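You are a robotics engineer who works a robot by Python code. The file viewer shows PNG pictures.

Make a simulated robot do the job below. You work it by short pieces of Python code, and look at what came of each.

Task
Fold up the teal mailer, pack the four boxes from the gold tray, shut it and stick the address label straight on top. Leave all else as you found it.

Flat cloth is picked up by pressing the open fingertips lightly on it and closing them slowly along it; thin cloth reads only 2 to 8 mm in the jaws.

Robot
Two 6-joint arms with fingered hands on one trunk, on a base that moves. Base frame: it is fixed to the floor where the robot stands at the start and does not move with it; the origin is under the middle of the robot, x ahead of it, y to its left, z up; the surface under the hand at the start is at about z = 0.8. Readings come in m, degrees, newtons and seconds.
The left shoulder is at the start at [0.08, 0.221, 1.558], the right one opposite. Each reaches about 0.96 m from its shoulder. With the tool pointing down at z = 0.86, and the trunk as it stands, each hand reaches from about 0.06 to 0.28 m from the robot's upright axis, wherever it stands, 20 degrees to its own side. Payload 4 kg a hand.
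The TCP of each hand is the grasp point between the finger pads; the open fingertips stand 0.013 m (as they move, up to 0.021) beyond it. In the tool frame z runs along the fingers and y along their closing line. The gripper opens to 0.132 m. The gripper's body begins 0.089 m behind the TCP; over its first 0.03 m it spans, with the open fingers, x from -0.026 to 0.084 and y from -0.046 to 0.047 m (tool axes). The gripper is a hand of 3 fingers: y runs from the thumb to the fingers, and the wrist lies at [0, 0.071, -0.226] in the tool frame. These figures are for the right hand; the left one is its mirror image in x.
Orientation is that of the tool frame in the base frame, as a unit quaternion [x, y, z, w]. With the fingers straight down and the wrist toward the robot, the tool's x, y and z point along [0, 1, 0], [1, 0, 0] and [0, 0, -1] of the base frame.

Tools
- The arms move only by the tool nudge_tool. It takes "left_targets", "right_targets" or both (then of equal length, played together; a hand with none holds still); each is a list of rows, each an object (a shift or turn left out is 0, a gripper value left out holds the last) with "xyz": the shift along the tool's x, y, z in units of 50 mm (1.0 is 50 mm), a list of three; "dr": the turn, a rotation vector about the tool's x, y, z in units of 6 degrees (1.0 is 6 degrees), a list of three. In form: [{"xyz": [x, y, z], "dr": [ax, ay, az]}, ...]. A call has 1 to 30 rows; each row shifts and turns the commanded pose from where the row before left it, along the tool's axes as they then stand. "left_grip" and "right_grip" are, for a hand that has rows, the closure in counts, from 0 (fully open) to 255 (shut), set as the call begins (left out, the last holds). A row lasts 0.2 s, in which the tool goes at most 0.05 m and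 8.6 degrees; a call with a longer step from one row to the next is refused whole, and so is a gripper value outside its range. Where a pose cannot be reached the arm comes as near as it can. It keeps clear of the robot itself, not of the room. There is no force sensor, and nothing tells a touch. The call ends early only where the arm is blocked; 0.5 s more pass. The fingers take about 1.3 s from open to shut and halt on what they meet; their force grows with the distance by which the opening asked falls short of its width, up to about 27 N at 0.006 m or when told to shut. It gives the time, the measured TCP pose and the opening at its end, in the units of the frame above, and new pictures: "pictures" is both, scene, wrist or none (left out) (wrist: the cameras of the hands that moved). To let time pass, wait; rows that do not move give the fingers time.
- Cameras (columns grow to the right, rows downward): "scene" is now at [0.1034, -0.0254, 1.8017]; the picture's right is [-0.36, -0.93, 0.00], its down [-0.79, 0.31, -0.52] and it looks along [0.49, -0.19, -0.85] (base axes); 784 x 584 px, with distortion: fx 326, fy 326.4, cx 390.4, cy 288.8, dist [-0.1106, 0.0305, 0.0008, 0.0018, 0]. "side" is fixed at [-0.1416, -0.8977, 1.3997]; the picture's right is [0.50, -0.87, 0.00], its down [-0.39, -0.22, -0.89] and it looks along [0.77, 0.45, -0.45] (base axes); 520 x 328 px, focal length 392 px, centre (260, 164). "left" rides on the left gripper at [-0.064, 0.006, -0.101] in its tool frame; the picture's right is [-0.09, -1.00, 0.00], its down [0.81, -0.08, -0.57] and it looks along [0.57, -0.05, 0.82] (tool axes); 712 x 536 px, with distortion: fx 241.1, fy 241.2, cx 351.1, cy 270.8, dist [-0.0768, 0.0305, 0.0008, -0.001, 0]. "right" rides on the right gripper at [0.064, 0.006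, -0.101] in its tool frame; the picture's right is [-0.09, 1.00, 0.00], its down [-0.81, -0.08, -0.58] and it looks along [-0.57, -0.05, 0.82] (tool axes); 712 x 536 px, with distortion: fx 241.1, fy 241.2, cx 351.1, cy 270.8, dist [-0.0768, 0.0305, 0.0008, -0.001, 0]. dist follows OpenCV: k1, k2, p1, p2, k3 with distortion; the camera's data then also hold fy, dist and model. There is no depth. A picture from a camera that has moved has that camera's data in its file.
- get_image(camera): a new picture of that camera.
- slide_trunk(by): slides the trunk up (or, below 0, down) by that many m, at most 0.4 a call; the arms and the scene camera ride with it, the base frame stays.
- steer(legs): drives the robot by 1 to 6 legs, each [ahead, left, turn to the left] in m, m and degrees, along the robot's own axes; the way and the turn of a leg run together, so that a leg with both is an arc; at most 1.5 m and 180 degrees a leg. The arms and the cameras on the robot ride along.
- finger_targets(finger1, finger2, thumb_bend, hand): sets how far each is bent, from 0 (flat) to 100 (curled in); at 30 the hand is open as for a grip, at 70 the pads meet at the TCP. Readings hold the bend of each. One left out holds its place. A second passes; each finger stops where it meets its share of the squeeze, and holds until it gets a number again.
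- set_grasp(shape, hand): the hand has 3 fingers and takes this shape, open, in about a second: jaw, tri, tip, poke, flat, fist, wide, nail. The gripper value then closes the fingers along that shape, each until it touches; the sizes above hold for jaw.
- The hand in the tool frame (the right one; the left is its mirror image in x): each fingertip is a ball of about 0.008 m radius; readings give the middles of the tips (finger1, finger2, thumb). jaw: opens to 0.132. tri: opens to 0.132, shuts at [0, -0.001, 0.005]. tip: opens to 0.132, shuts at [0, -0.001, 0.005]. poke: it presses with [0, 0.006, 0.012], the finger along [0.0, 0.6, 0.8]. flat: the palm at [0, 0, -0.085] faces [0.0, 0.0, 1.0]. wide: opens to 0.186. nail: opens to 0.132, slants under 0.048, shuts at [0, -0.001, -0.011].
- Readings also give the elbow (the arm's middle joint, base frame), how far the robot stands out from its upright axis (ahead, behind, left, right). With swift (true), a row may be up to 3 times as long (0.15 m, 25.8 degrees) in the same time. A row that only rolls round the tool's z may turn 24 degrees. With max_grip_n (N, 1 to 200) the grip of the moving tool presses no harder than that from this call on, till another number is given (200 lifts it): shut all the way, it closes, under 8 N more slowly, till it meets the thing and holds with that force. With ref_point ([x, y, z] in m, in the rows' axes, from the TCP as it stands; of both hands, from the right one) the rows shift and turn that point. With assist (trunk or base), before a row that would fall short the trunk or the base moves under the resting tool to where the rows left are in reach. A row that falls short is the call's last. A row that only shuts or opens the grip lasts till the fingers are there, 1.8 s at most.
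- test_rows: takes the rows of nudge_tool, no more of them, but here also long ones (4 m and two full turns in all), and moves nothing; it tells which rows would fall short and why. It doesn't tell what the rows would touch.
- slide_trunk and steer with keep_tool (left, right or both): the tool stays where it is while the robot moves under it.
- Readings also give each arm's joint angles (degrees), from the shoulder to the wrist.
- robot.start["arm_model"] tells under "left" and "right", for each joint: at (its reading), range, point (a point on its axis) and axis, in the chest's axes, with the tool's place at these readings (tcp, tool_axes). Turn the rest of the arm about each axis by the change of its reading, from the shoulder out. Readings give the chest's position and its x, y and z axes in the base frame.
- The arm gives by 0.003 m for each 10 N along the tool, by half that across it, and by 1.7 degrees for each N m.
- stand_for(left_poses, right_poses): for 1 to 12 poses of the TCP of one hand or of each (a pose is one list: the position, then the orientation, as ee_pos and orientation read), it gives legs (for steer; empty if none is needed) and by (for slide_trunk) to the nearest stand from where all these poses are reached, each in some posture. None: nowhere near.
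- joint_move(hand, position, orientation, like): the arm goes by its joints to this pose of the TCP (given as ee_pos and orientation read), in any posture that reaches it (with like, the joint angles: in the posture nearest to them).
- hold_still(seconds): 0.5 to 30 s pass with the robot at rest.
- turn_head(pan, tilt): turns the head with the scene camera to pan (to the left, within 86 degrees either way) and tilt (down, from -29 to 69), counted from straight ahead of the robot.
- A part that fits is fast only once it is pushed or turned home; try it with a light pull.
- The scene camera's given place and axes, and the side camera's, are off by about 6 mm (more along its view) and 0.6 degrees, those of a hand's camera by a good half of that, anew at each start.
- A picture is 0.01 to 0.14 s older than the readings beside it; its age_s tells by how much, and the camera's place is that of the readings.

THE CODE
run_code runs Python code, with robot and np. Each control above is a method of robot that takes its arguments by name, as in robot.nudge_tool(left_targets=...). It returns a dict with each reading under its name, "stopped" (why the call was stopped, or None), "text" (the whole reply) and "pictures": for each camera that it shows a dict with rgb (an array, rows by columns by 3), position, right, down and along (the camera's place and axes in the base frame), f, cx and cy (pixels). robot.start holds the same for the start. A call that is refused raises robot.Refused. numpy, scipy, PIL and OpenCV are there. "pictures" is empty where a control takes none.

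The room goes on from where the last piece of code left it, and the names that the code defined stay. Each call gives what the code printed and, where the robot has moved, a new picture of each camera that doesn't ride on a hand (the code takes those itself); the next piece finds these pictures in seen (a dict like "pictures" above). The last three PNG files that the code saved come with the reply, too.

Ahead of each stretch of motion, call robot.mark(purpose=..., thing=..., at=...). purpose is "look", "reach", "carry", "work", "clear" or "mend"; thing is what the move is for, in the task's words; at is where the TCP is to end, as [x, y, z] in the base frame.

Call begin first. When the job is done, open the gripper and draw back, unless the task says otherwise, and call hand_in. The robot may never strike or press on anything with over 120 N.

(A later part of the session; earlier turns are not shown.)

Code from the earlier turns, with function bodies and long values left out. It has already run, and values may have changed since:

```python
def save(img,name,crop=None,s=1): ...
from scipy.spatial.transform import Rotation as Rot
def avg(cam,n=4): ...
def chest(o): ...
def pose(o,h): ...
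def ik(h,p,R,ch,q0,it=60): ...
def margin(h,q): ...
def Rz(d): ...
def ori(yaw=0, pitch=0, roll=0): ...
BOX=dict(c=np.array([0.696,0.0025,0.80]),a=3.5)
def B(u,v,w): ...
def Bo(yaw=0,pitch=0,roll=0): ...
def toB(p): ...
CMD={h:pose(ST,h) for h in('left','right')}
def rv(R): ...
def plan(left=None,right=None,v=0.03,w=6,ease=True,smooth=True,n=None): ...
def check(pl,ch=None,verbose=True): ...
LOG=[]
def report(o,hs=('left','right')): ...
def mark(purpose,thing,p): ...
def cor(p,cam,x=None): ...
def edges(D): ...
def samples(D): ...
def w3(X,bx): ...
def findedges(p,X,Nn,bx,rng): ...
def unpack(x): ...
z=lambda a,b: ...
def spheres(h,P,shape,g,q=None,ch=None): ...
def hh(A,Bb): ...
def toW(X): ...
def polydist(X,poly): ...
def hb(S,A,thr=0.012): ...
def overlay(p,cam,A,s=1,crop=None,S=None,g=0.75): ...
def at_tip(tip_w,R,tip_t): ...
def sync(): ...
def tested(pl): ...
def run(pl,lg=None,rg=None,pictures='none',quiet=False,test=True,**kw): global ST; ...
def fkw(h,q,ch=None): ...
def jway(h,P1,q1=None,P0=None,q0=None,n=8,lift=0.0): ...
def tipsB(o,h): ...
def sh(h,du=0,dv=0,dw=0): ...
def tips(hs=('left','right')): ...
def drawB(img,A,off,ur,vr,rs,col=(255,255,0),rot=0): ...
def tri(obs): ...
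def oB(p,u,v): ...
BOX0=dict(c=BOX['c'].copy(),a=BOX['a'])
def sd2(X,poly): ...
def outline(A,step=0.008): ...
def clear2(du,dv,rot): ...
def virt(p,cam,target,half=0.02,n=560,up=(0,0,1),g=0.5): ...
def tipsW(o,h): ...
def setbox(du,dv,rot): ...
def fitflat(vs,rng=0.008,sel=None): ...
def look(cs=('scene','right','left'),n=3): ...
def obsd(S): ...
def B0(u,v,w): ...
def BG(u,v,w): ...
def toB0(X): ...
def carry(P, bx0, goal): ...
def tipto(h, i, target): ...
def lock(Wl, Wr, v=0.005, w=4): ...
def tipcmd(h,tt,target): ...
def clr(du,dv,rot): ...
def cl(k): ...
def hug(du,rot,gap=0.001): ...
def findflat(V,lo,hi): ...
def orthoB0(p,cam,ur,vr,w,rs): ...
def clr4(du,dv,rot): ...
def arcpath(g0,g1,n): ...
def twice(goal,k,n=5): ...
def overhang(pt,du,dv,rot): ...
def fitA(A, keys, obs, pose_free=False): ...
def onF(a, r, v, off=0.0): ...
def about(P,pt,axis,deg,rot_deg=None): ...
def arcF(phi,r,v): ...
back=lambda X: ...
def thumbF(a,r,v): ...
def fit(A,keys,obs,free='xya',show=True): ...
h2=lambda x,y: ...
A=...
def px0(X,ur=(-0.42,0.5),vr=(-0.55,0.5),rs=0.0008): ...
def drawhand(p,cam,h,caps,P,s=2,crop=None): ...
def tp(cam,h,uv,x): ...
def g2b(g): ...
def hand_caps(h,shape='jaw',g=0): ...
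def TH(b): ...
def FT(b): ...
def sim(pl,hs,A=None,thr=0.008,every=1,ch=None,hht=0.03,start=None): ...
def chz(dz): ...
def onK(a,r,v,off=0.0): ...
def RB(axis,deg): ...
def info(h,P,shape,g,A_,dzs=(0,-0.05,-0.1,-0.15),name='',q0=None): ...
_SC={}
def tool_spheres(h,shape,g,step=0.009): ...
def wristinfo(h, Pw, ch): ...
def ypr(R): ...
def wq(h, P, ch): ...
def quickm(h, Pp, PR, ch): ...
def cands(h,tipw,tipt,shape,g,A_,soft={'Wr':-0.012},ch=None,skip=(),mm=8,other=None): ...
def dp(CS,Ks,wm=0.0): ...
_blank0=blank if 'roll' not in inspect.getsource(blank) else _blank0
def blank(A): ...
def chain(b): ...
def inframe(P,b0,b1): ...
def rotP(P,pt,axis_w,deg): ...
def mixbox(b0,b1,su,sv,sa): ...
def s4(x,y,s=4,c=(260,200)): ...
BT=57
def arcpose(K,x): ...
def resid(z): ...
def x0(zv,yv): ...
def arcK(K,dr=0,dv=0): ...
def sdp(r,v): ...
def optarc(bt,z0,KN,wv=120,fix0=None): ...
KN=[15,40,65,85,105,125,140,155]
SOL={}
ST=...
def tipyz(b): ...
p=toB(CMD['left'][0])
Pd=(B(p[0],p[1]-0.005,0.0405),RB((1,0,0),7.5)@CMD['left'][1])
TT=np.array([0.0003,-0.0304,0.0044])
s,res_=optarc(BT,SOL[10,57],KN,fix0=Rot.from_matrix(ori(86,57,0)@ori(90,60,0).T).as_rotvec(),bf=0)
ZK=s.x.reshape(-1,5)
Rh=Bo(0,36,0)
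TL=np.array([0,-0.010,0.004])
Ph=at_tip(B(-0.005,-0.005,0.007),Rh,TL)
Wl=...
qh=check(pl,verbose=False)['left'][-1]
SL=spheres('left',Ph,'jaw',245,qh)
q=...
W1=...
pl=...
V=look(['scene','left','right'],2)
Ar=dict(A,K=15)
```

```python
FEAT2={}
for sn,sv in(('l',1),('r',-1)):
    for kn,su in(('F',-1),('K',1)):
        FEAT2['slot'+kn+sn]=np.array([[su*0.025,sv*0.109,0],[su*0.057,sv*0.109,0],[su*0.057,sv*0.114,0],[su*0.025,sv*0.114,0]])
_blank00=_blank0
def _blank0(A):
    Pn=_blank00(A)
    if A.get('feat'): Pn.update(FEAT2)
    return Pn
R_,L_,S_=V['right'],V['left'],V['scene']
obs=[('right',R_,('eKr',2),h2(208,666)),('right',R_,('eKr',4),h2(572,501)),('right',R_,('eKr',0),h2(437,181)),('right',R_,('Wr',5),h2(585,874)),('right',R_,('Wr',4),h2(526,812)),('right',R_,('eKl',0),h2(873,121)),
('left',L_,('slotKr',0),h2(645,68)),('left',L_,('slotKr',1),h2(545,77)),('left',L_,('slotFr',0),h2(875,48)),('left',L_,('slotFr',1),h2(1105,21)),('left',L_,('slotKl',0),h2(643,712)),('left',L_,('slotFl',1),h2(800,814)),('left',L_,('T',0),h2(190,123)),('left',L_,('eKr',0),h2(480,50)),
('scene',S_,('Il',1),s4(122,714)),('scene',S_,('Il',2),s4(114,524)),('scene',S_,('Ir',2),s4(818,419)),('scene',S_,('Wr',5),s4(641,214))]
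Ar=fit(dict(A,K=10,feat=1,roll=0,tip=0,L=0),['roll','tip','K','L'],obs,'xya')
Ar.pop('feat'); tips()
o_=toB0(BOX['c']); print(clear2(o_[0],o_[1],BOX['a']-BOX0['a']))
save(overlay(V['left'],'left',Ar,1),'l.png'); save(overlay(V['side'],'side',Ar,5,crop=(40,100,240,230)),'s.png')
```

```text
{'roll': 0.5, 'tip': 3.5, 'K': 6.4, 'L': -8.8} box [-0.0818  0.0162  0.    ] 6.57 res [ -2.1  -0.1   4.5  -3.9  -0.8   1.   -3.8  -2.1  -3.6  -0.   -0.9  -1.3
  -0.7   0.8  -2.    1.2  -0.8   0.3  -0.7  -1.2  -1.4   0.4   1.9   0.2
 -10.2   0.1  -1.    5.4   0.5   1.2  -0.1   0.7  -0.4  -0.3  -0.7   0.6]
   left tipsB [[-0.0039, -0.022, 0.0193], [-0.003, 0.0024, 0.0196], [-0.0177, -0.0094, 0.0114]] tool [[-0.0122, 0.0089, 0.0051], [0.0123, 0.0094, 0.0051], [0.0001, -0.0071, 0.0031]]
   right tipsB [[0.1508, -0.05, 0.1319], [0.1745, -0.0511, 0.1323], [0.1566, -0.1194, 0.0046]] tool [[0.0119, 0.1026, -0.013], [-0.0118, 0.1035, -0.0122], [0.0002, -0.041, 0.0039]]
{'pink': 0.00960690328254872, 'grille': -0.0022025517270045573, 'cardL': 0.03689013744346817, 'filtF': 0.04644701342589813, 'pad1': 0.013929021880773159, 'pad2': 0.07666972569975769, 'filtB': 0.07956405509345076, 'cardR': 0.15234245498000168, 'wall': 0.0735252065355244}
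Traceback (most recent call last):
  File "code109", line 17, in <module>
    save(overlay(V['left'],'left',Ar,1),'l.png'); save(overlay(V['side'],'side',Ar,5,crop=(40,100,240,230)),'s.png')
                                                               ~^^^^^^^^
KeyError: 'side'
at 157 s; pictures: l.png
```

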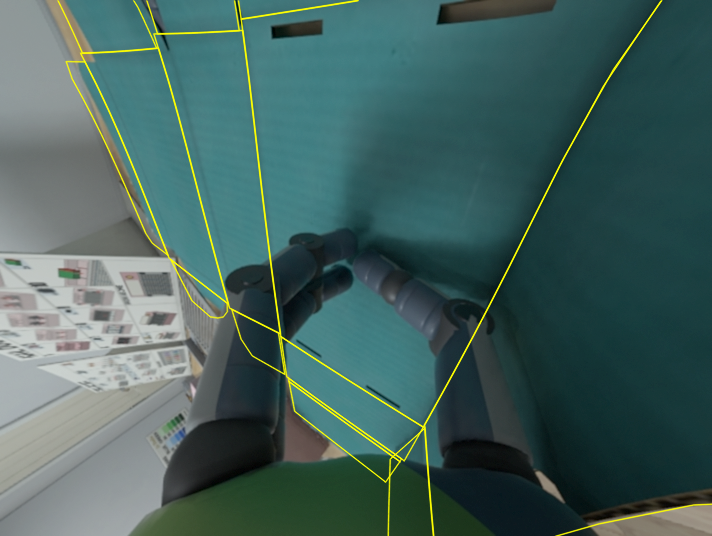

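```python
sync()
mark('work','teal mailer: hold the base down',sh('left',0,0,-0.008)[0])
run({'left':[sh('left',0,0,-0.004),sh('left',0,0,-0.0075)],'right':[CMD['right']]*2},max_grip_n=200)
tips(); print(ST['text'])
```

```text
left box [-0.0129 -0.0106  0.0141] err mm [ 0.9 -1.   3.4] deg 0.3 w 0.0024 bend [69.0, 69.0, 74.0]
right box [ 0.1584 -0.0992  0.0405] err mm [-0.1  0.   0. ] deg 0.1 w 0.1306 bend [1.0, 0.0, 50.0]
   left tipsB [[-0.003, -0.023, 0.0153], [-0.002, 0.0014, 0.0155], [-0.016, -0.0107, 0.0088]] tool [[-0.0122, 0.0089, 0.0051], [0.0123, 0.0094, 0.0051], [-0.0002, -0.0056, 0.0024]]
   right tipsB [[0.1506, -0.05, 0.1319], [0.1743, -0.051, 0.1323], [0.1565, -0.1194, 0.0046]] tool [[0.0119, 0.1026, -0.013], [-0.0118, 0.1035, -0.0122], [0.0002, -0.041, 0.0039]]
time: 157.7
left_ee_pos: [0.6072, -0.002, 0.8178]
left_orientation: [0.617, 0.722, 0.237, 0.205]
left_grip_width: 0.0024
left_shape: jaw
left_bend: [69.0, 69.0, 74.0]
left_fingertips: [[-0.0122, 0.0089, 0.0051], [0.0123, 0.0094, 0.0051], [-0.0002, -0.0056, 0.0024]]
left_joint angles: [-40.8, -2.8, 0.0, 92.1, 2.7, -91.4, 49.6]
left_elbow: [0.2709, 0.2104, 1.0805]
right_ee_pos: [0.7916, -0.0586, 0.8442]
right_orientation: [-0.039, 0.886, 0.461, -0.017]
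right_grip_width: 0.1306
right_shape: fingers
right_bend: [1.0, 0.0, 50.0]
right_fingertips: [[0.0119, 0.1026, -0.013], [-0.0118, 0.1035, -0.0122], [0.0002, -0.041, 0.0039]]
right_joint angles: [-1.7, 30.6, 0.0, 44.6, 15.4, -76.2, -96.8]
right_elbow: [0.4809, -0.2101, 1.1556]
left joints allow a turn about the tool's z of: [230.0, -100.0]
right joints allow a turn about the tool's z of: [20.0, -60.0]
trunk travel left (down, up): [-0.711, 0.129]
robot x, y, heading: [0.1795, -0.0021, 0.4]
stands out: [0.667, 0.29, 0.321, 0.295]
chest position: [0.1784, 0.0005, 1.4607]
chest axes: [[1.0, 0.0031, -0.0013], [-0.0031, 1.0, 0.0005], [0.0013, -0.0005, 1.0]]
head pan, tilt: [-0.1, 59.9]
at 158 s; pictures: scene, side
```

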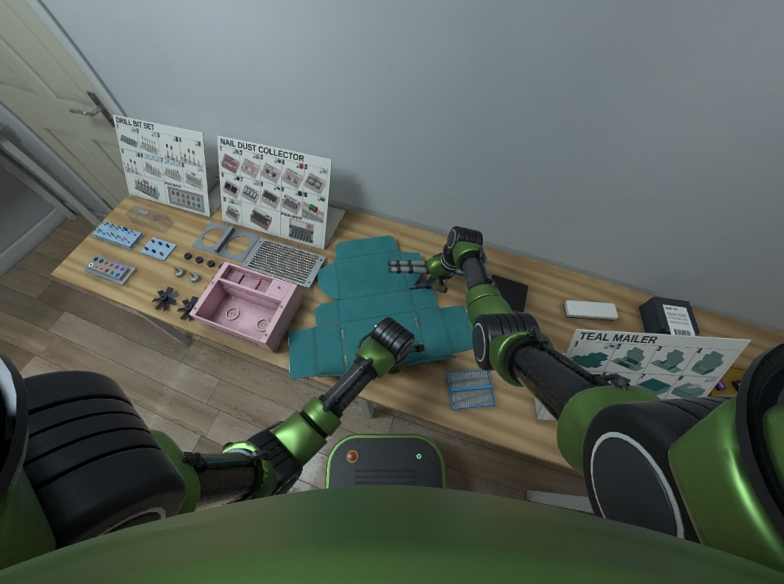

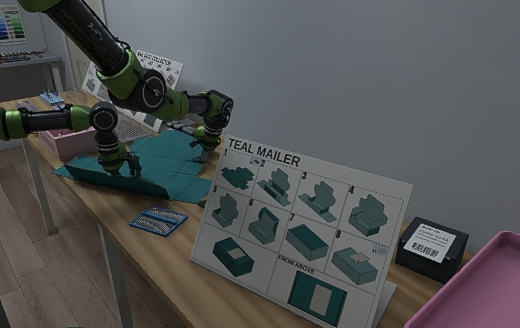

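```python
P=at_tip(B(0.173,-0.110,0.016),Bo(80,57,0),TT)
mark('reach','teal mailer: under the lid',P[0])
run(plan(right=[P],v=0.008))
ST=robot.finger_targets(thumb_bend=58,hand='right'); LOG.append(ST); tips()
V=look(['scene','left','right'],2)
Ar=dict(A,K=15,L=-8)
save(overlay(V['right'],'right',Ar,2),'r.png'); save(overlay(V['left'],'left',Ar,1),'l.png')
```

```text
right box [ 0.1715 -0.0977  0.0421] err mm [-4.  -0.3 -1.8] deg 1.0 w 0.1317 bend [1.0, 0.0, 50.0]
   left tipsB [[0.0007, -0.0233, 0.0183], [0.0016, 0.0012, 0.0187], [-0.0149, -0.0107, 0.0095]] tool [[-0.0122, 0.0089, 0.0051], [0.0123, 0.0094, 0.0051], [0.0, -0.0091, 0.0026]]
   right tipsB [[0.1705, -0.0545, 0.1329], [0.1941, -0.0575, 0.1328], [0.1692, -0.1164, 0.0051]] tool [[0.0119, 0.1026, -0.013], [-0.0118, 0.1035, -0.0122], [0.0003, -0.0377, 0.0055]]
at 160 s; pictures: scene, side, r.png, l.png
```

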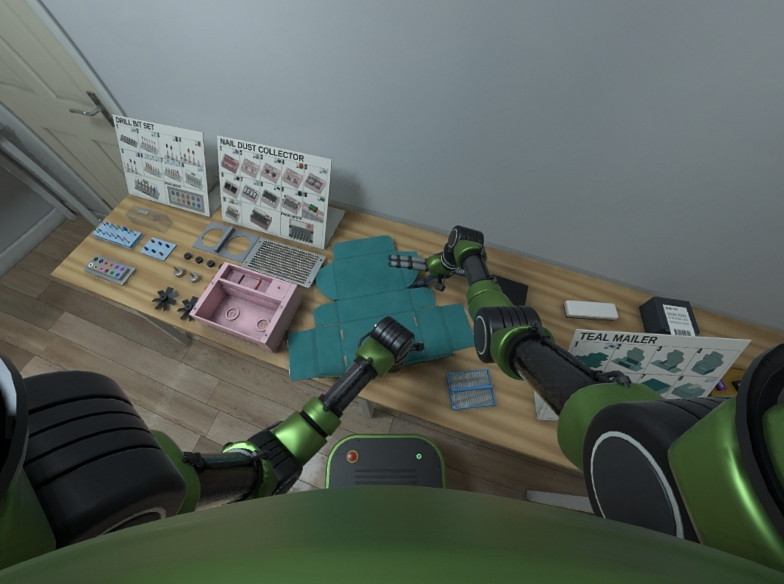

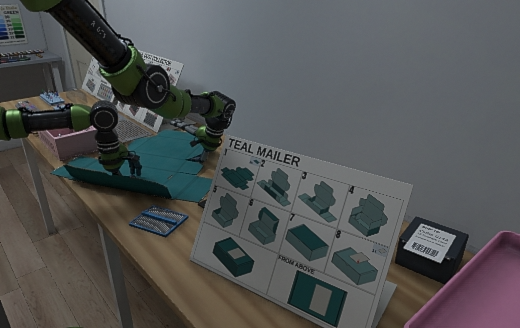

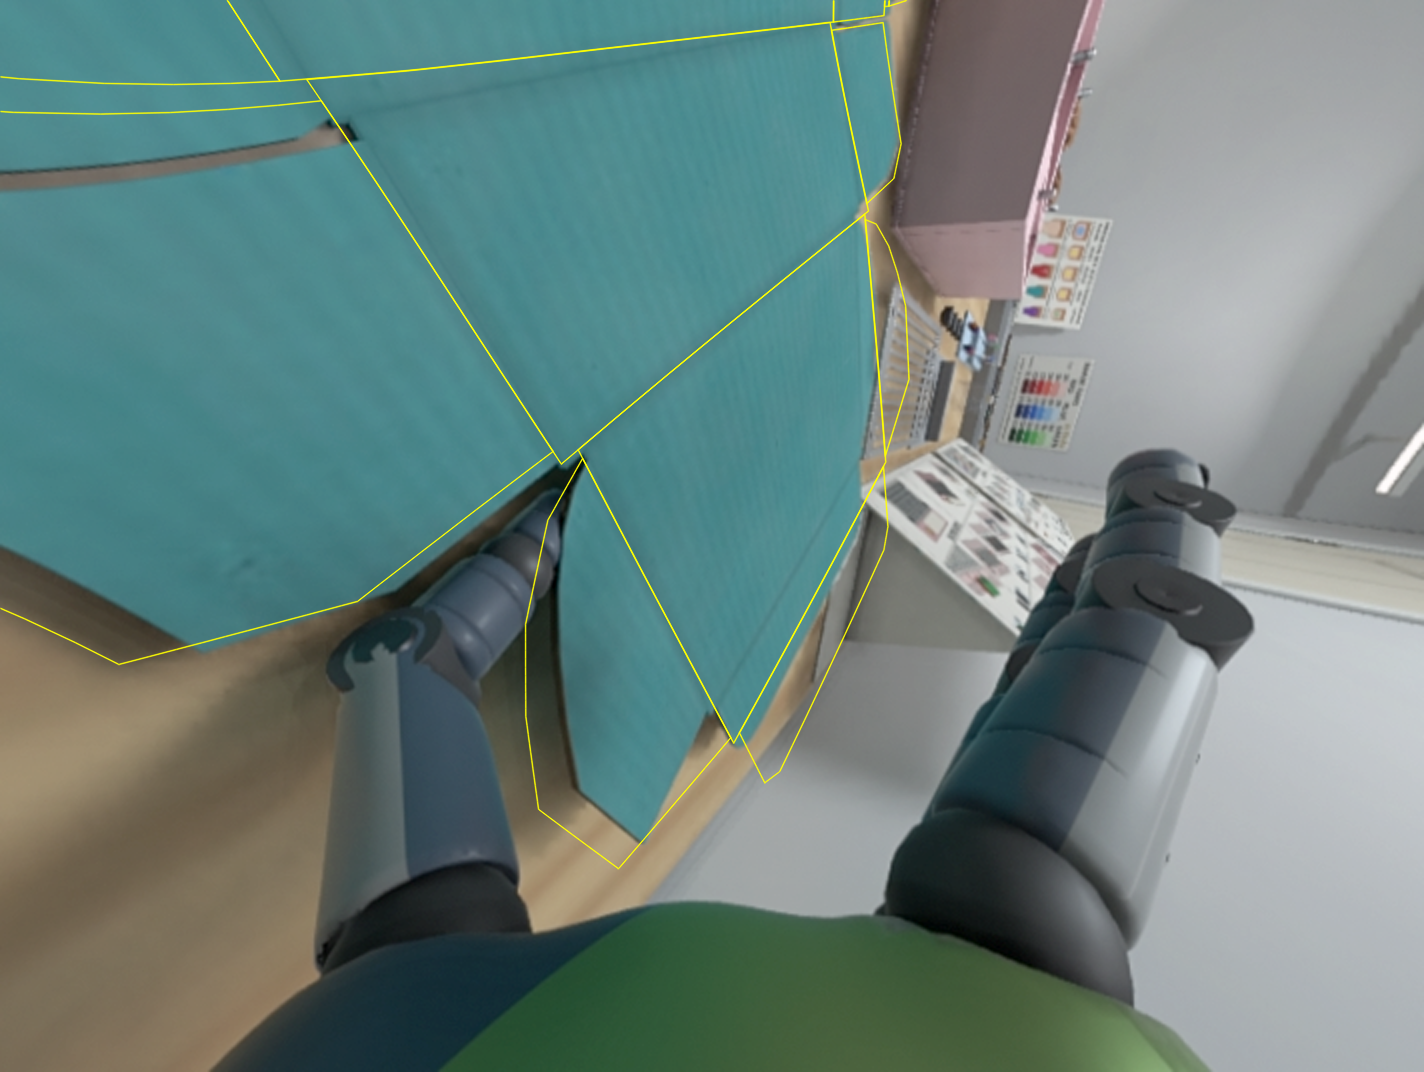

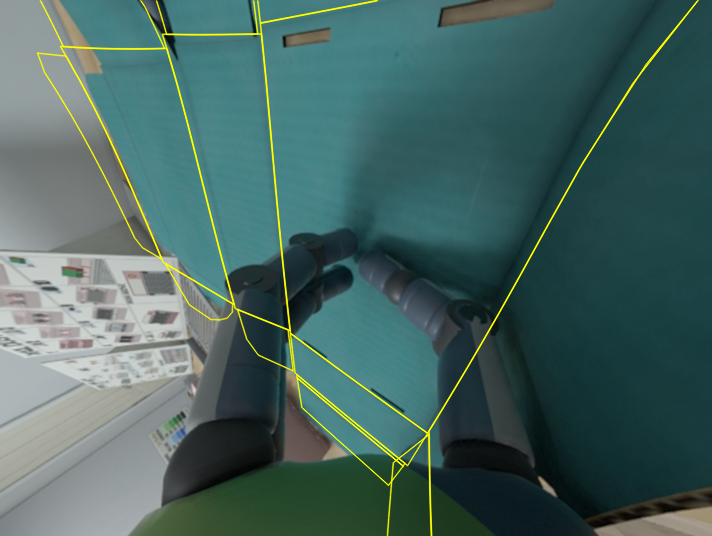

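```python
sync()
W=[sh('left',0.006,-0.004,0.018),sh('left',0.016,-0.055,0.02),sh('left',0.018,-0.064,0.012),sh('left',0.018,-0.064,-0.007)]
pl=plan(left=W,v=0.014)
sim(pl,{'left':('jaw',250,250),'right':('jaw',0,(0,52))},dict(A,K=10),thr=0.004,hht=0.06)
mark('mend','teal mailer: hold the base in line with the thumb',W[-1][0])
run(pl); tips()
V=look(['scene','left','right'],2)
Ar=dict(A,K=11,L=-8)
save(overlay(V['right'],'right',Ar,2),'r.png'); save(overlay(V['scene'],'scene',Ar,4,crop=(260,200,540,420)),'s.png'); save(overlay(V['left'],'left',Ar,2),'l.png')
```

```text
left rows 9 min margin 20 max err 0.0002 max joint step 3 end q [-44.   7.   0.  79.   2. -89.  53.]
4  HH(0.0593, wrist, fore)
5  HH(0.0469, wrist, fore)
6  HH(0.0424, wrist, fore)
7  HH(0.0467, wrist, fore) L{base: (2, th2), TABLE: (4, th2)}
8  HH(0.0511, wrist, fore) L{base: (-7, th2), TABLE: (-5, th2)}
left box [ 0.0005 -0.0726  0.0093] err mm [-8.3  2.3 -0.8] deg 0.8 w 0.0016 bend [69.0, 69.0, 77.0]
   left tipsB [[0.0105, -0.085, 0.0104], [0.0114, -0.0605, 0.0107], [-0.0003, -0.0729, 0.0087]] tool [[-0.0122, 0.0089, 0.0051], [0.0123, 0.0094, 0.0051], [-0.0003, -0.001, -0.0001]]
   right tipsB [[0.1722, -0.0526, 0.134], [0.1957, -0.0556, 0.1343], [0.1735, -0.1114, 0.0056]] tool [[0.0119, 0.1026, -0.013], [-0.0118, 0.1035, -0.0122], [0.0002, -0.0365, 0.008]]
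at 163 s; pictures: scene, side, r.png, s.png, l.png
```

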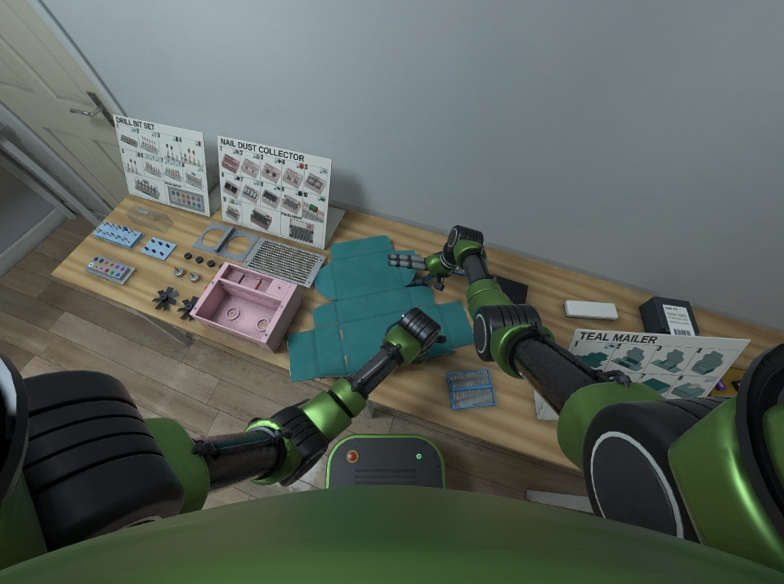

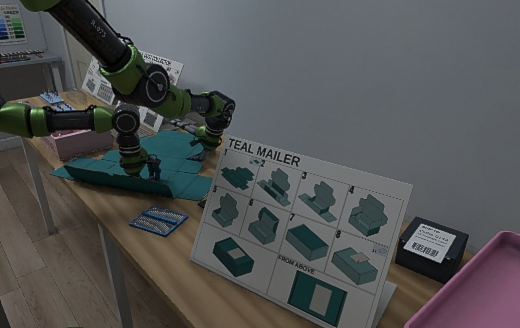

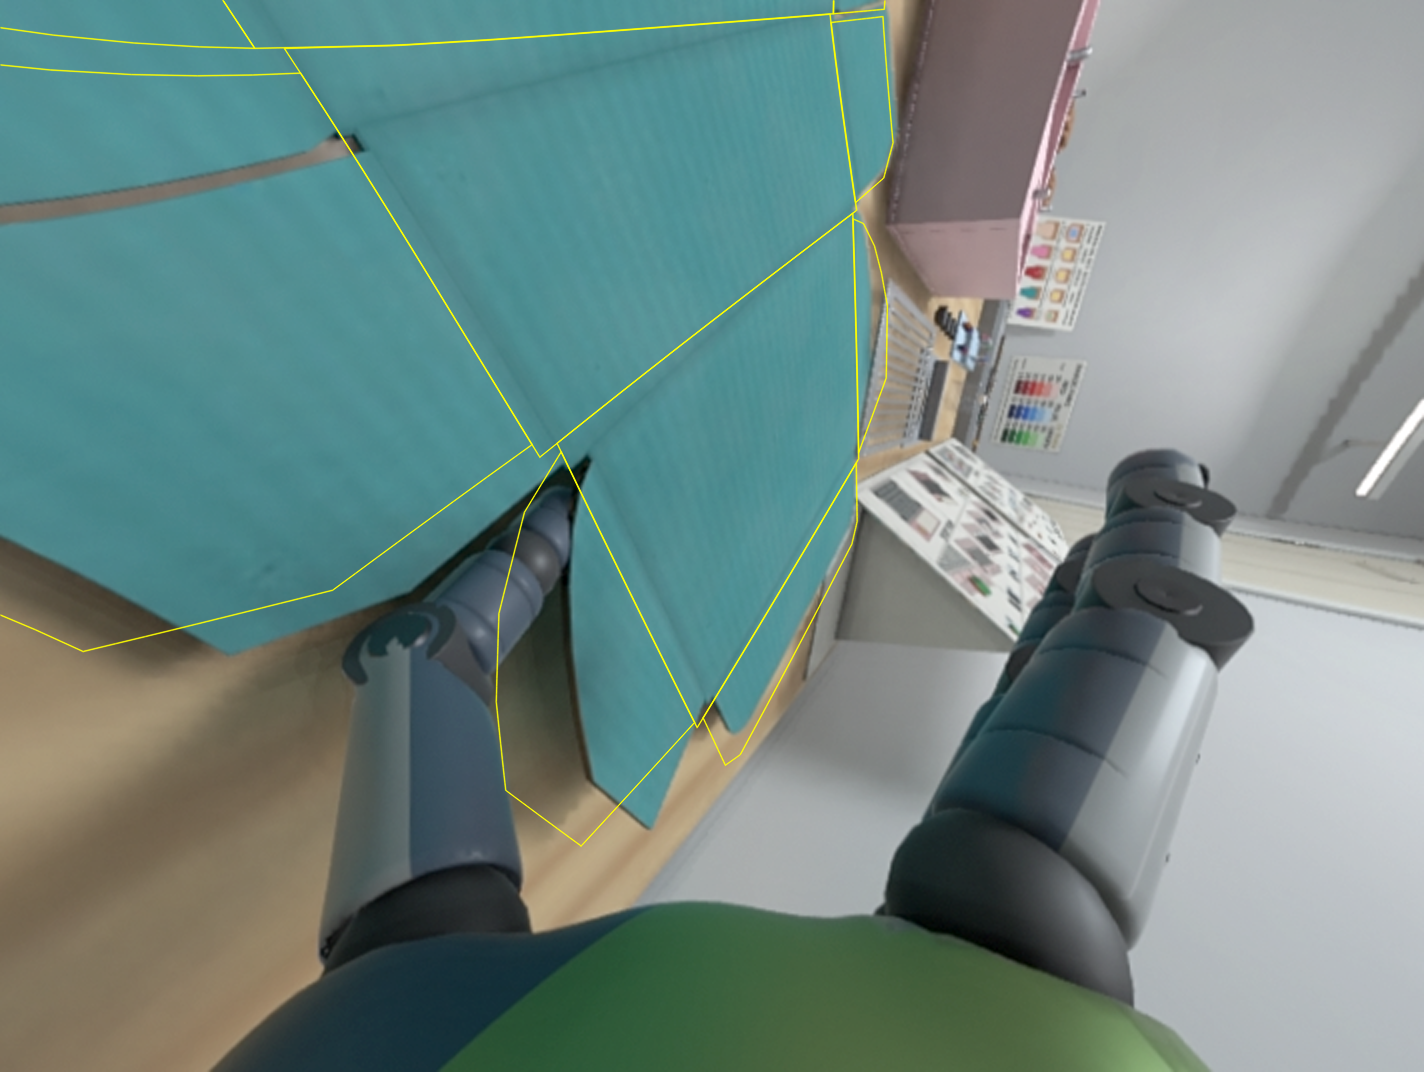

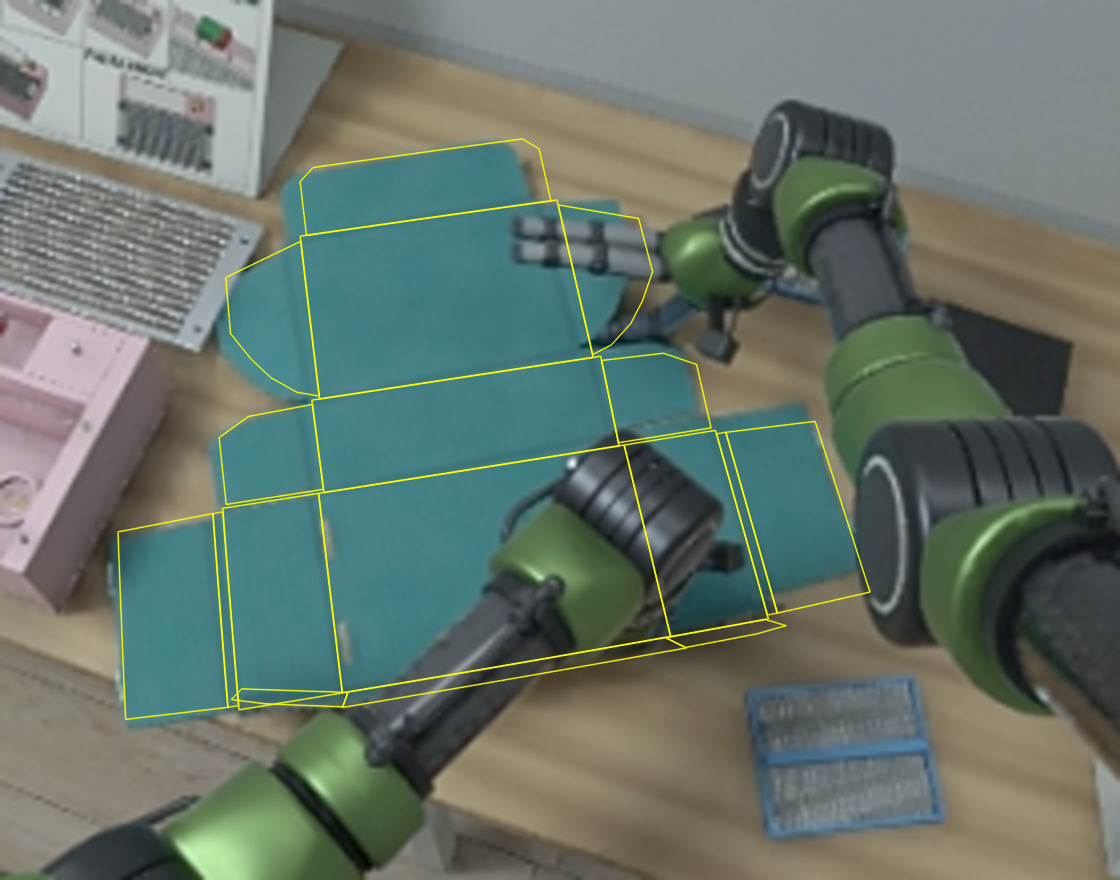

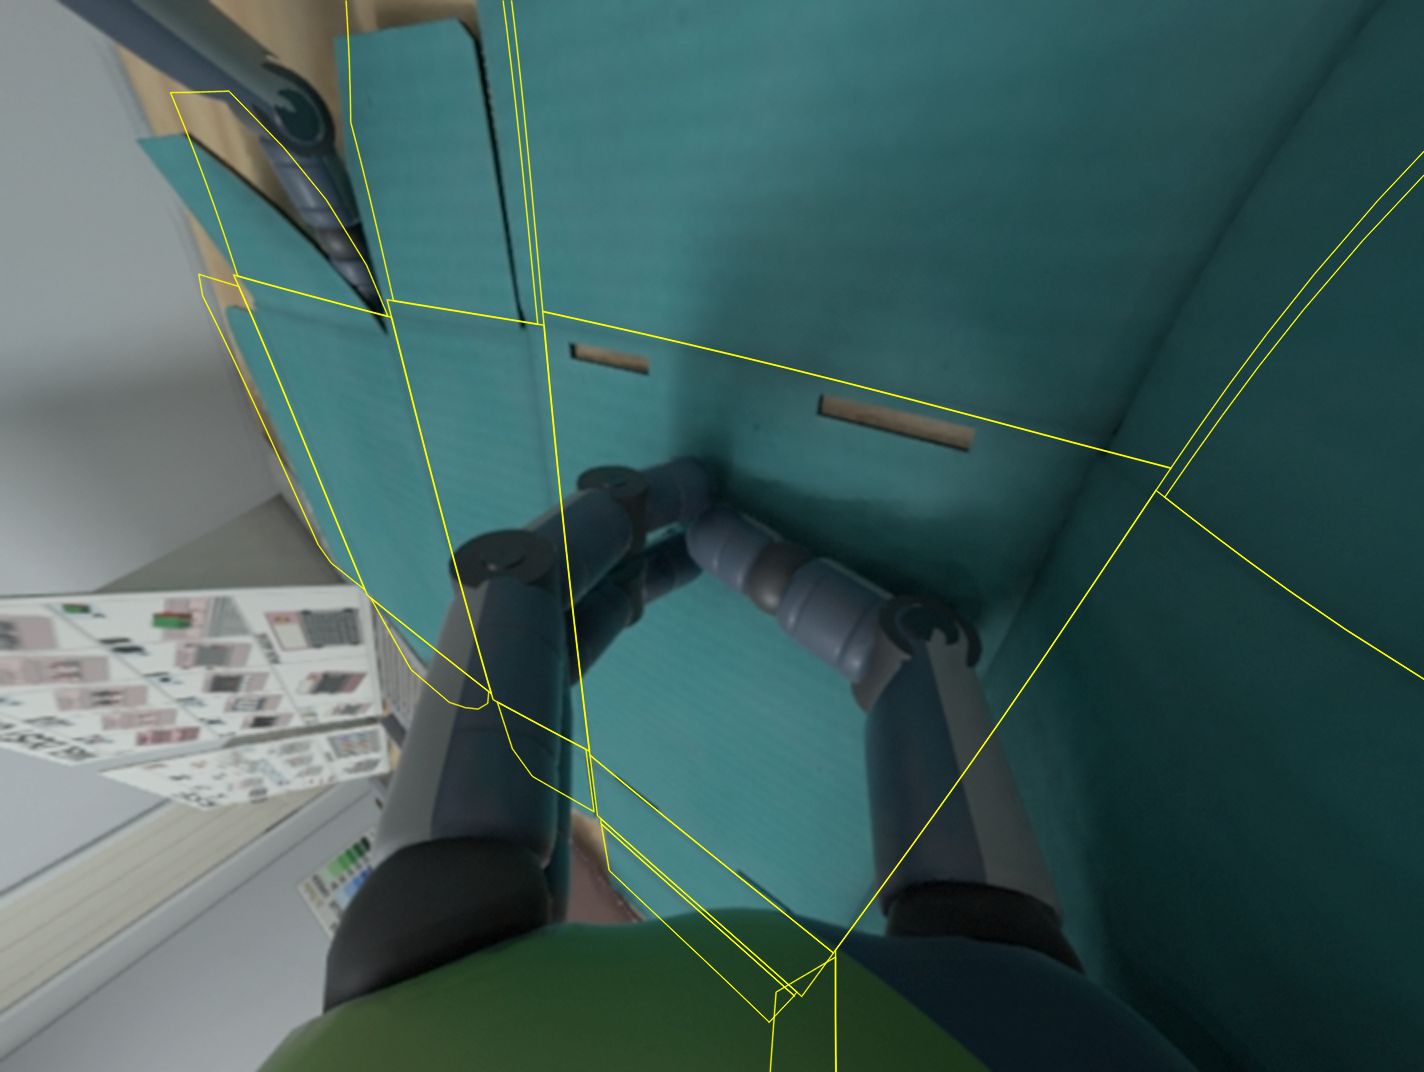

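```python
t=robot.test_rows(left_targets=[{'xyz':[0,0,0]}],right_targets=[{'xyz':[0,0,0]}]); print(t['text'])
for o in LOG[-9:]:
    p,R=pose(o,'left'); print(o['time'],toB(p).round(4),np.round(np.degrees(rv(Bo(0,36,0).T@R)),1),o['left_bend'],o['left_fingertips'][2],o['left_joint angles'],o['chest position'])
R_,L_,S_=V['right'],V['left'],V['scene']
obs=[('right',R_,('eKr',2),h2(230,655)),('right',R_,('eKr',4),h2(565,466)),('right',R_,('eKr',0),h2(364,151)),('right',R_,('Wr',5),h2(650,828)),('right',R_,('Wr',4),h2(592,780)),('right',R_,('T',0),h2(714,703)),
('left',L_,('slotKr',0),h2(648,374)),('left',L_,('slotKr',1),h2(572,358)),('left',L_,('slotFr',0),h2(818,415)),('left',L_,('slotFr',1),h2(969,450)),('left',L_,('slotKl',0),h2(660,810)),('left',L_,('slotFl',1),h2(792,912)),('left',L_,('T',0),h2(253,308)),('left',L_,('eKr',0),h2(521,327)),('left',L_,('eKr',2),h2(335,39)),('left',L_,('Wr',5),h2(137,141)),('left',L_,('Wr',4),h2(188,133)),
('scene',S_,('Il',1),s4(126,726)),('scene',S_,('Il',2),s4(111,537)),('scene',S_,('Ir',2),s4(805,404))]
Ar=fit(dict(A,K=10,feat=1,roll=0,tip=0,L=0,Wr=10,eKr=0),['roll','tip','K','L','Wr','eKr'],obs,'xya')
Ar.pop('feat'); tips()
print(hb(spheres('right',pose(ST,'right'),'jaw',(0,53)),Ar))
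save(overlay(V['left'],'left',Ar,2,crop=(50,0,400,250)),'l.png')
```

```text
every row is in reach
left fingertips at the last pose, as now bent (base frame): [[0.648, -0.07, 0.805], [0.644, -0.046, 0.805], [0.635, -0.06, 0.803]]
right fingertips at the last pose, as now bent (base frame): [[0.797, -0.009, 0.942], [0.821, -0.008, 0.942], [0.808, -0.068, 0.813]]
146.5 [-0.1127 -0.0535  0.0756] [10.2 -7.  -5.4] [70.0, 69.0, 70.0] [0.0008, -0.0047, 0.0031] [-49.6, -6.9, 0.0, 107.8, 17.0, -99.8, 62.6] [0.1795, -0.0003, 1.4597]
148.0 [-0.1151 -0.0591  0.0408] [ 9.8 -0.7 -1.2] [70.0, 69.0, 70.0] [0.0008, -0.0047, 0.0031] [-52.9, -2.4, 0.0, 97.9, 13.1, -100.2, 65.4] [0.1797, -0.0005, 1.4597]
149.8 [-0.1151 -0.0591  0.0407] [10.  -0.6 -1.4] [60.0, 60.0, 59.0] [0.0009, -0.0264, 0.0043] [-52.8, -2.4, 0.0, 97.8, 13.2, -100.3, 65.4] [0.1797, -0.0004, 1.4597]
153.7 [-0.098  -0.0339  0.1077] [-0.3 -0.8  1.2] [60.0, 60.0, 59.0] [0.0009, -0.0264, 0.0043] [-54.8, -6.5, 0.0, 111.7, 3.3, -106.8, 64.5] [0.1792, -0.0004, 1.4597]
156.6 [-0.0139 -0.0096  0.0182] [-0.5 -0.7  1.1] [69.0, 69.0, 73.0] [0.0001, -0.0071, 0.0031] [-40.8, -2.9, 0.0, 92.9, 2.7, -92.3, 49.7] [0.1788, 0.0004, 1.4607]
157.7 [-0.0129 -0.0106  0.0141] [-0.5 -1.   1. ] [69.0, 69.0, 74.0] [-0.0002, -0.0056, 0.0024] [-40.8, -2.8, 0.0, 92.1, 2.7, -91.4, 49.6] [0.1784, 0.0005, 1.4607]
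159.0 [-0.0106 -0.0101  0.016 ] [-0.8 -0.7  0.8] [69.0, 69.0, 71.0] [0.0008, -0.0081, 0.0029] [-40.6, -2.7, 0.0, 92.2, 2.4, -91.3, 49.6] [0.1769, -0.0011, 1.4592]
160.5 [-0.0092 -0.0109  0.0171] [-1.1 -0.7  1. ] [69.0, 69.0, 69.0] [0.0, -0.0091, 0.0026] [-40.7, -2.8, 0.0, 92.4, 2.2, -91.4, 49.6] [0.179, -0.0016, 1.4595]
163.0 [ 0.0005 -0.0726  0.0093] [-0.3 -0.7  1. ] [69.0, 69.0, 77.0] [-0.0003, -0.001, -0.0001] [-44.5, 6.5, 0.0, 80.5, 2.9, -89.1, 53.3] [0.1776, -0.0005, 1.4588]
{'roll': 0.6, 'tip': 0.5, 'K': 9.2, 'L': -7.0, 'Wr': 16.7, 'eKr': 2.9} box [-0.0775  0.0178  0.    ] 9.19 res [-0.2  1.3 -1.8 -4.1  2.8 -0.1 -1.3  2.3 -1.2  2.9  0.5 -3.   0.8  0.5
 -0.3  0.1 -0.2 -0.9 -1.1 -0.3 -1.1 -1.7  3.1  0.6  0.9  3.   1.2  3.8
  0.   1.1  0.3 -1.1 -1.7  0.2  0.6  0.7  0.1  0.9 -0.7  0.2]
   left tipsB [[0.0021, -0.0863, 0.0104], [0.0041, -0.0619, 0.0107], [-0.0082, -0.0737, 0.0087]] tool [[-0.0122, 0.0089, 0.0051], [0.0123, 0.0094, 0.0051], [-0.0003, -0.001, -0.0001]]
   right tipsB [[0.1651, -0.0614, 0.134], [0.1885, -0.0655, 0.1343], [0.1637, -0.1201, 0.0056]] tool [[0.0119, 0.1026, -0.013], [-0.0118, 0.1035, -0.0122], [0.0002, -0.0365, 0.008]]
{'K': (9, 'th2'), 'L': (9, 'th2'), 'eKr': (1, 'th1'), 'Wr': (1, 'th2'), 'table': (-1, 'th2')}
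at 163 s; pictures: scene, side, l.png
```

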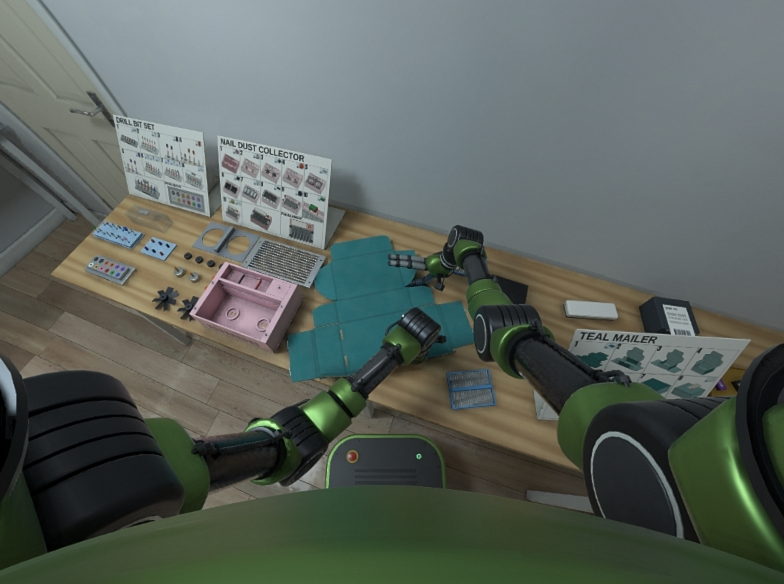

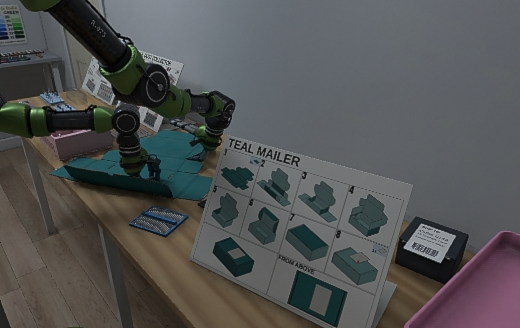

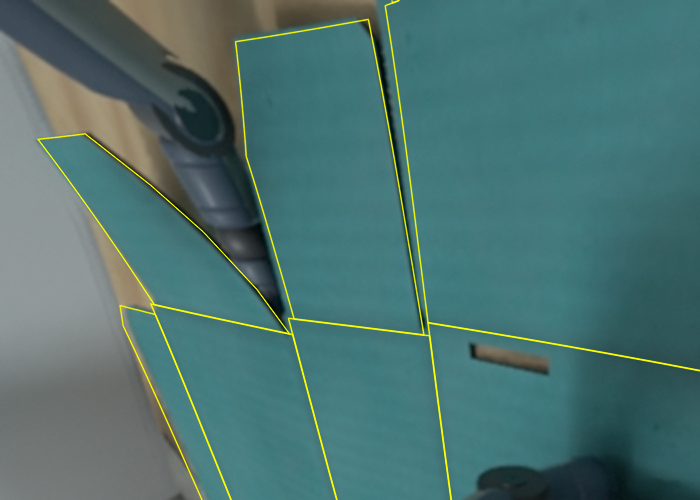

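```python
import re,ast
def cmdtips(h,rows=None):
    t=robot.test_rows(**{h+'_targets':rows or [{'xyz':[0,0,0]}]})['text']
    return np.array(ast.literal_eval(re.search(h+r' fingertips.*?: (\[\[.*\]\])',t).group(1)))
def truecmd(h):
    # commanded pose from the row test: tips now and after known shifts along the tool's axes
    T=np.array(ST[h+'_fingertips']); X0=[];D=[]
    for s in((3,0,0),(-3,0,0),(0,3,0),(0,-3,0),(0,0,-3),(0,0,0)):
        try: X=cmdtips(h,[{'xyz':list(s)}])
        except Exception as e: continue
        X0+=list(X); D+=list(T+np.array(s)*0.05)
    X0=np.array(X0); D=np.array(D); R=Rot.align_vectors(X0-X0.mean(0),D-D.mean(0))[0].as_matrix(); p=X0.mean(0)-R@D.mean(0)
    return (p,R),np.abs(D@R.T+p-X0).max()
for h in('left','right'):
    (p,R),e=truecmd(h); pm,Rm=pose(ST,h)
    print(h,'resid',round(e,4),'cmd',toB(p).round(4),'meas-cmd mm',((pm-p)@Rz(BOX['a'])*1000).round(1),'rot(box axes)',np.degrees(rv(Rm@R.T)@Rz(BOX['a'])).round(2),'myCMD-cmd',((CMD[h][0]-p)@Rz(BOX['a'])*1000).round(1))
save(virt(V['right'],'right',tipsW(ST,'right')[2],0.025,up=(0,0,1),g=0.45),'r.png')
V['side']=avg('side',4); save(overlay(V['side'],'side',None,8,crop=(160,125,240,195)),'s.png')
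```

```text
left resid 0.0008 cmd [-0.0029 -0.0735 -0.0003] meas-cmd mm [-4.4  0.1  9.5] rot(box axes) [-0.01 -0.13  0.27] myCMD-cmd [ 3.8 -2.6 10.3]
right resid 0.0008 cmd [ 0.1667 -0.1068  0.0448] meas-cmd mm [ 0.1 -0.7 -4.1] rot(box axes) [ 0.12 -0.21  0.11] myCMD-cmd [-3.1 -2.8 -5.1]
at 163 s; pictures: scene, side, r.png, s.png
```

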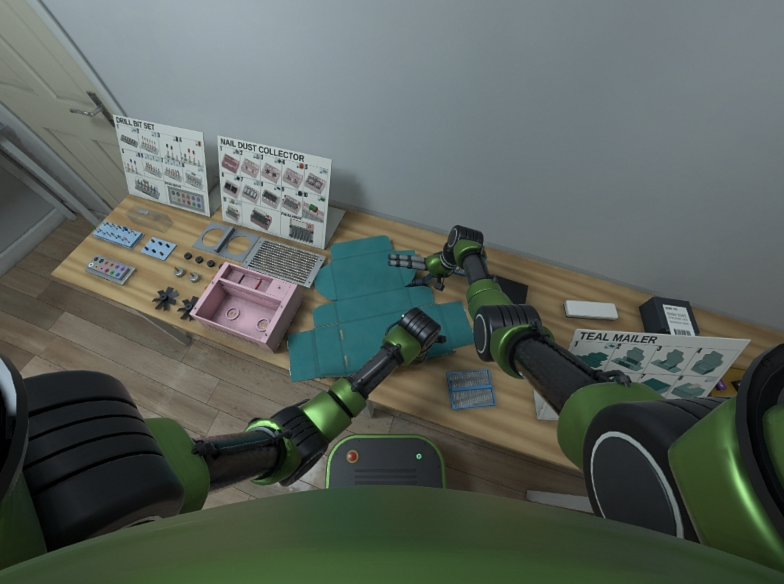

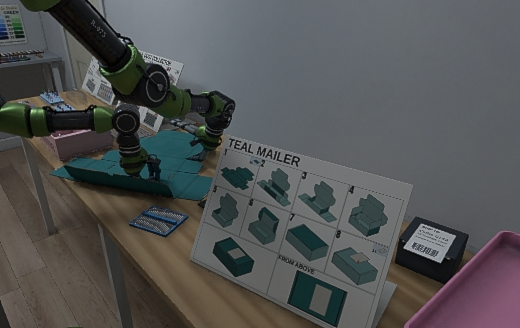

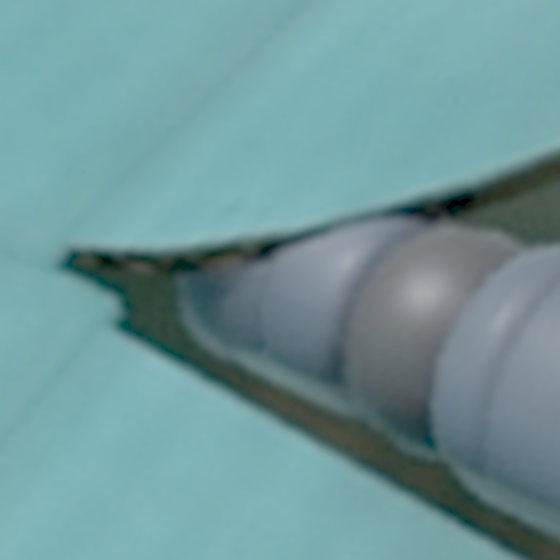

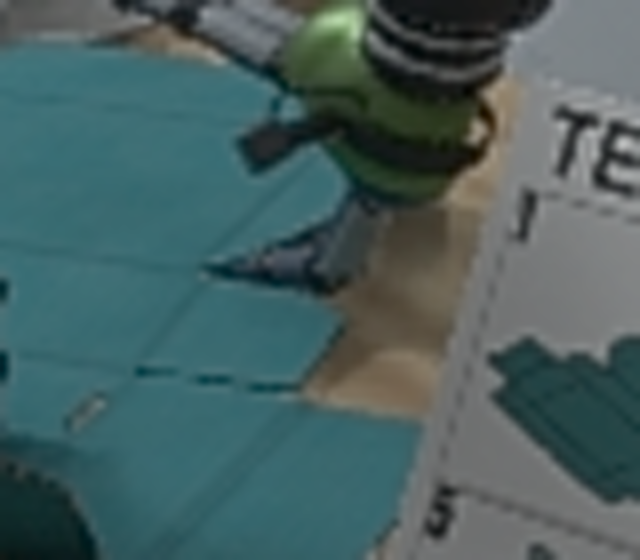

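```python
def sync(hs=('left','right')):
    for h in hs: CMD[h]=truecmd(h)[0]
sync()
mark('work','teal mailer: lift the back wall',sh('right',0.003,0.012,0.010)[0])
run({'right':[sh('right',0.001,0.005,0.002),sh('right',0.002,0.010,0.005),sh('right',0.003,0.012,0.010)]}); tips(); report(ST)
V=look(['left','right'],2)
save(overlay(V['right'],'right',Ar,2),'r.png'); save(overlay(V['left'],'left',Ar,2,crop=(50,0,400,250)),'l.png')
```

```text
right box [ 0.1687 -0.0968  0.0515] err mm [-1.  -2.1 -3.3] deg 0.5 w 0.1359 bend [1.0, 0.0, 38.0]
   left tipsB [[0.006, -0.0864, 0.0128], [0.0081, -0.062, 0.0131], [-0.0059, -0.0735, 0.0074]] tool [[-0.0122, 0.0089, 0.0051], [0.0123, 0.0094, 0.0051], [-0.0001, -0.0046, 0.0018]]
   right tipsB [[0.1677, -0.0498, 0.1443], [0.1911, -0.054, 0.1445], [0.1636, -0.1149, 0.0088]] tool [[0.0119, 0.1026, -0.013], [-0.0118, 0.1035, -0.0122], [0.0008, -0.046, 0.0078]]
left box [-0.0033 -0.0736  0.0116] err mm [-0.4 -0.  11.8] deg 0.5 w 0.0012 bend [69.0, 69.0, 73.0]
right box [ 0.1687 -0.0968  0.0515] err mm [-1.  -2.1 -3.3] deg 0.5 w 0.1359 bend [1.0, 0.0, 38.0]
at 164 s; pictures: scene, side, r.png, l.png
```

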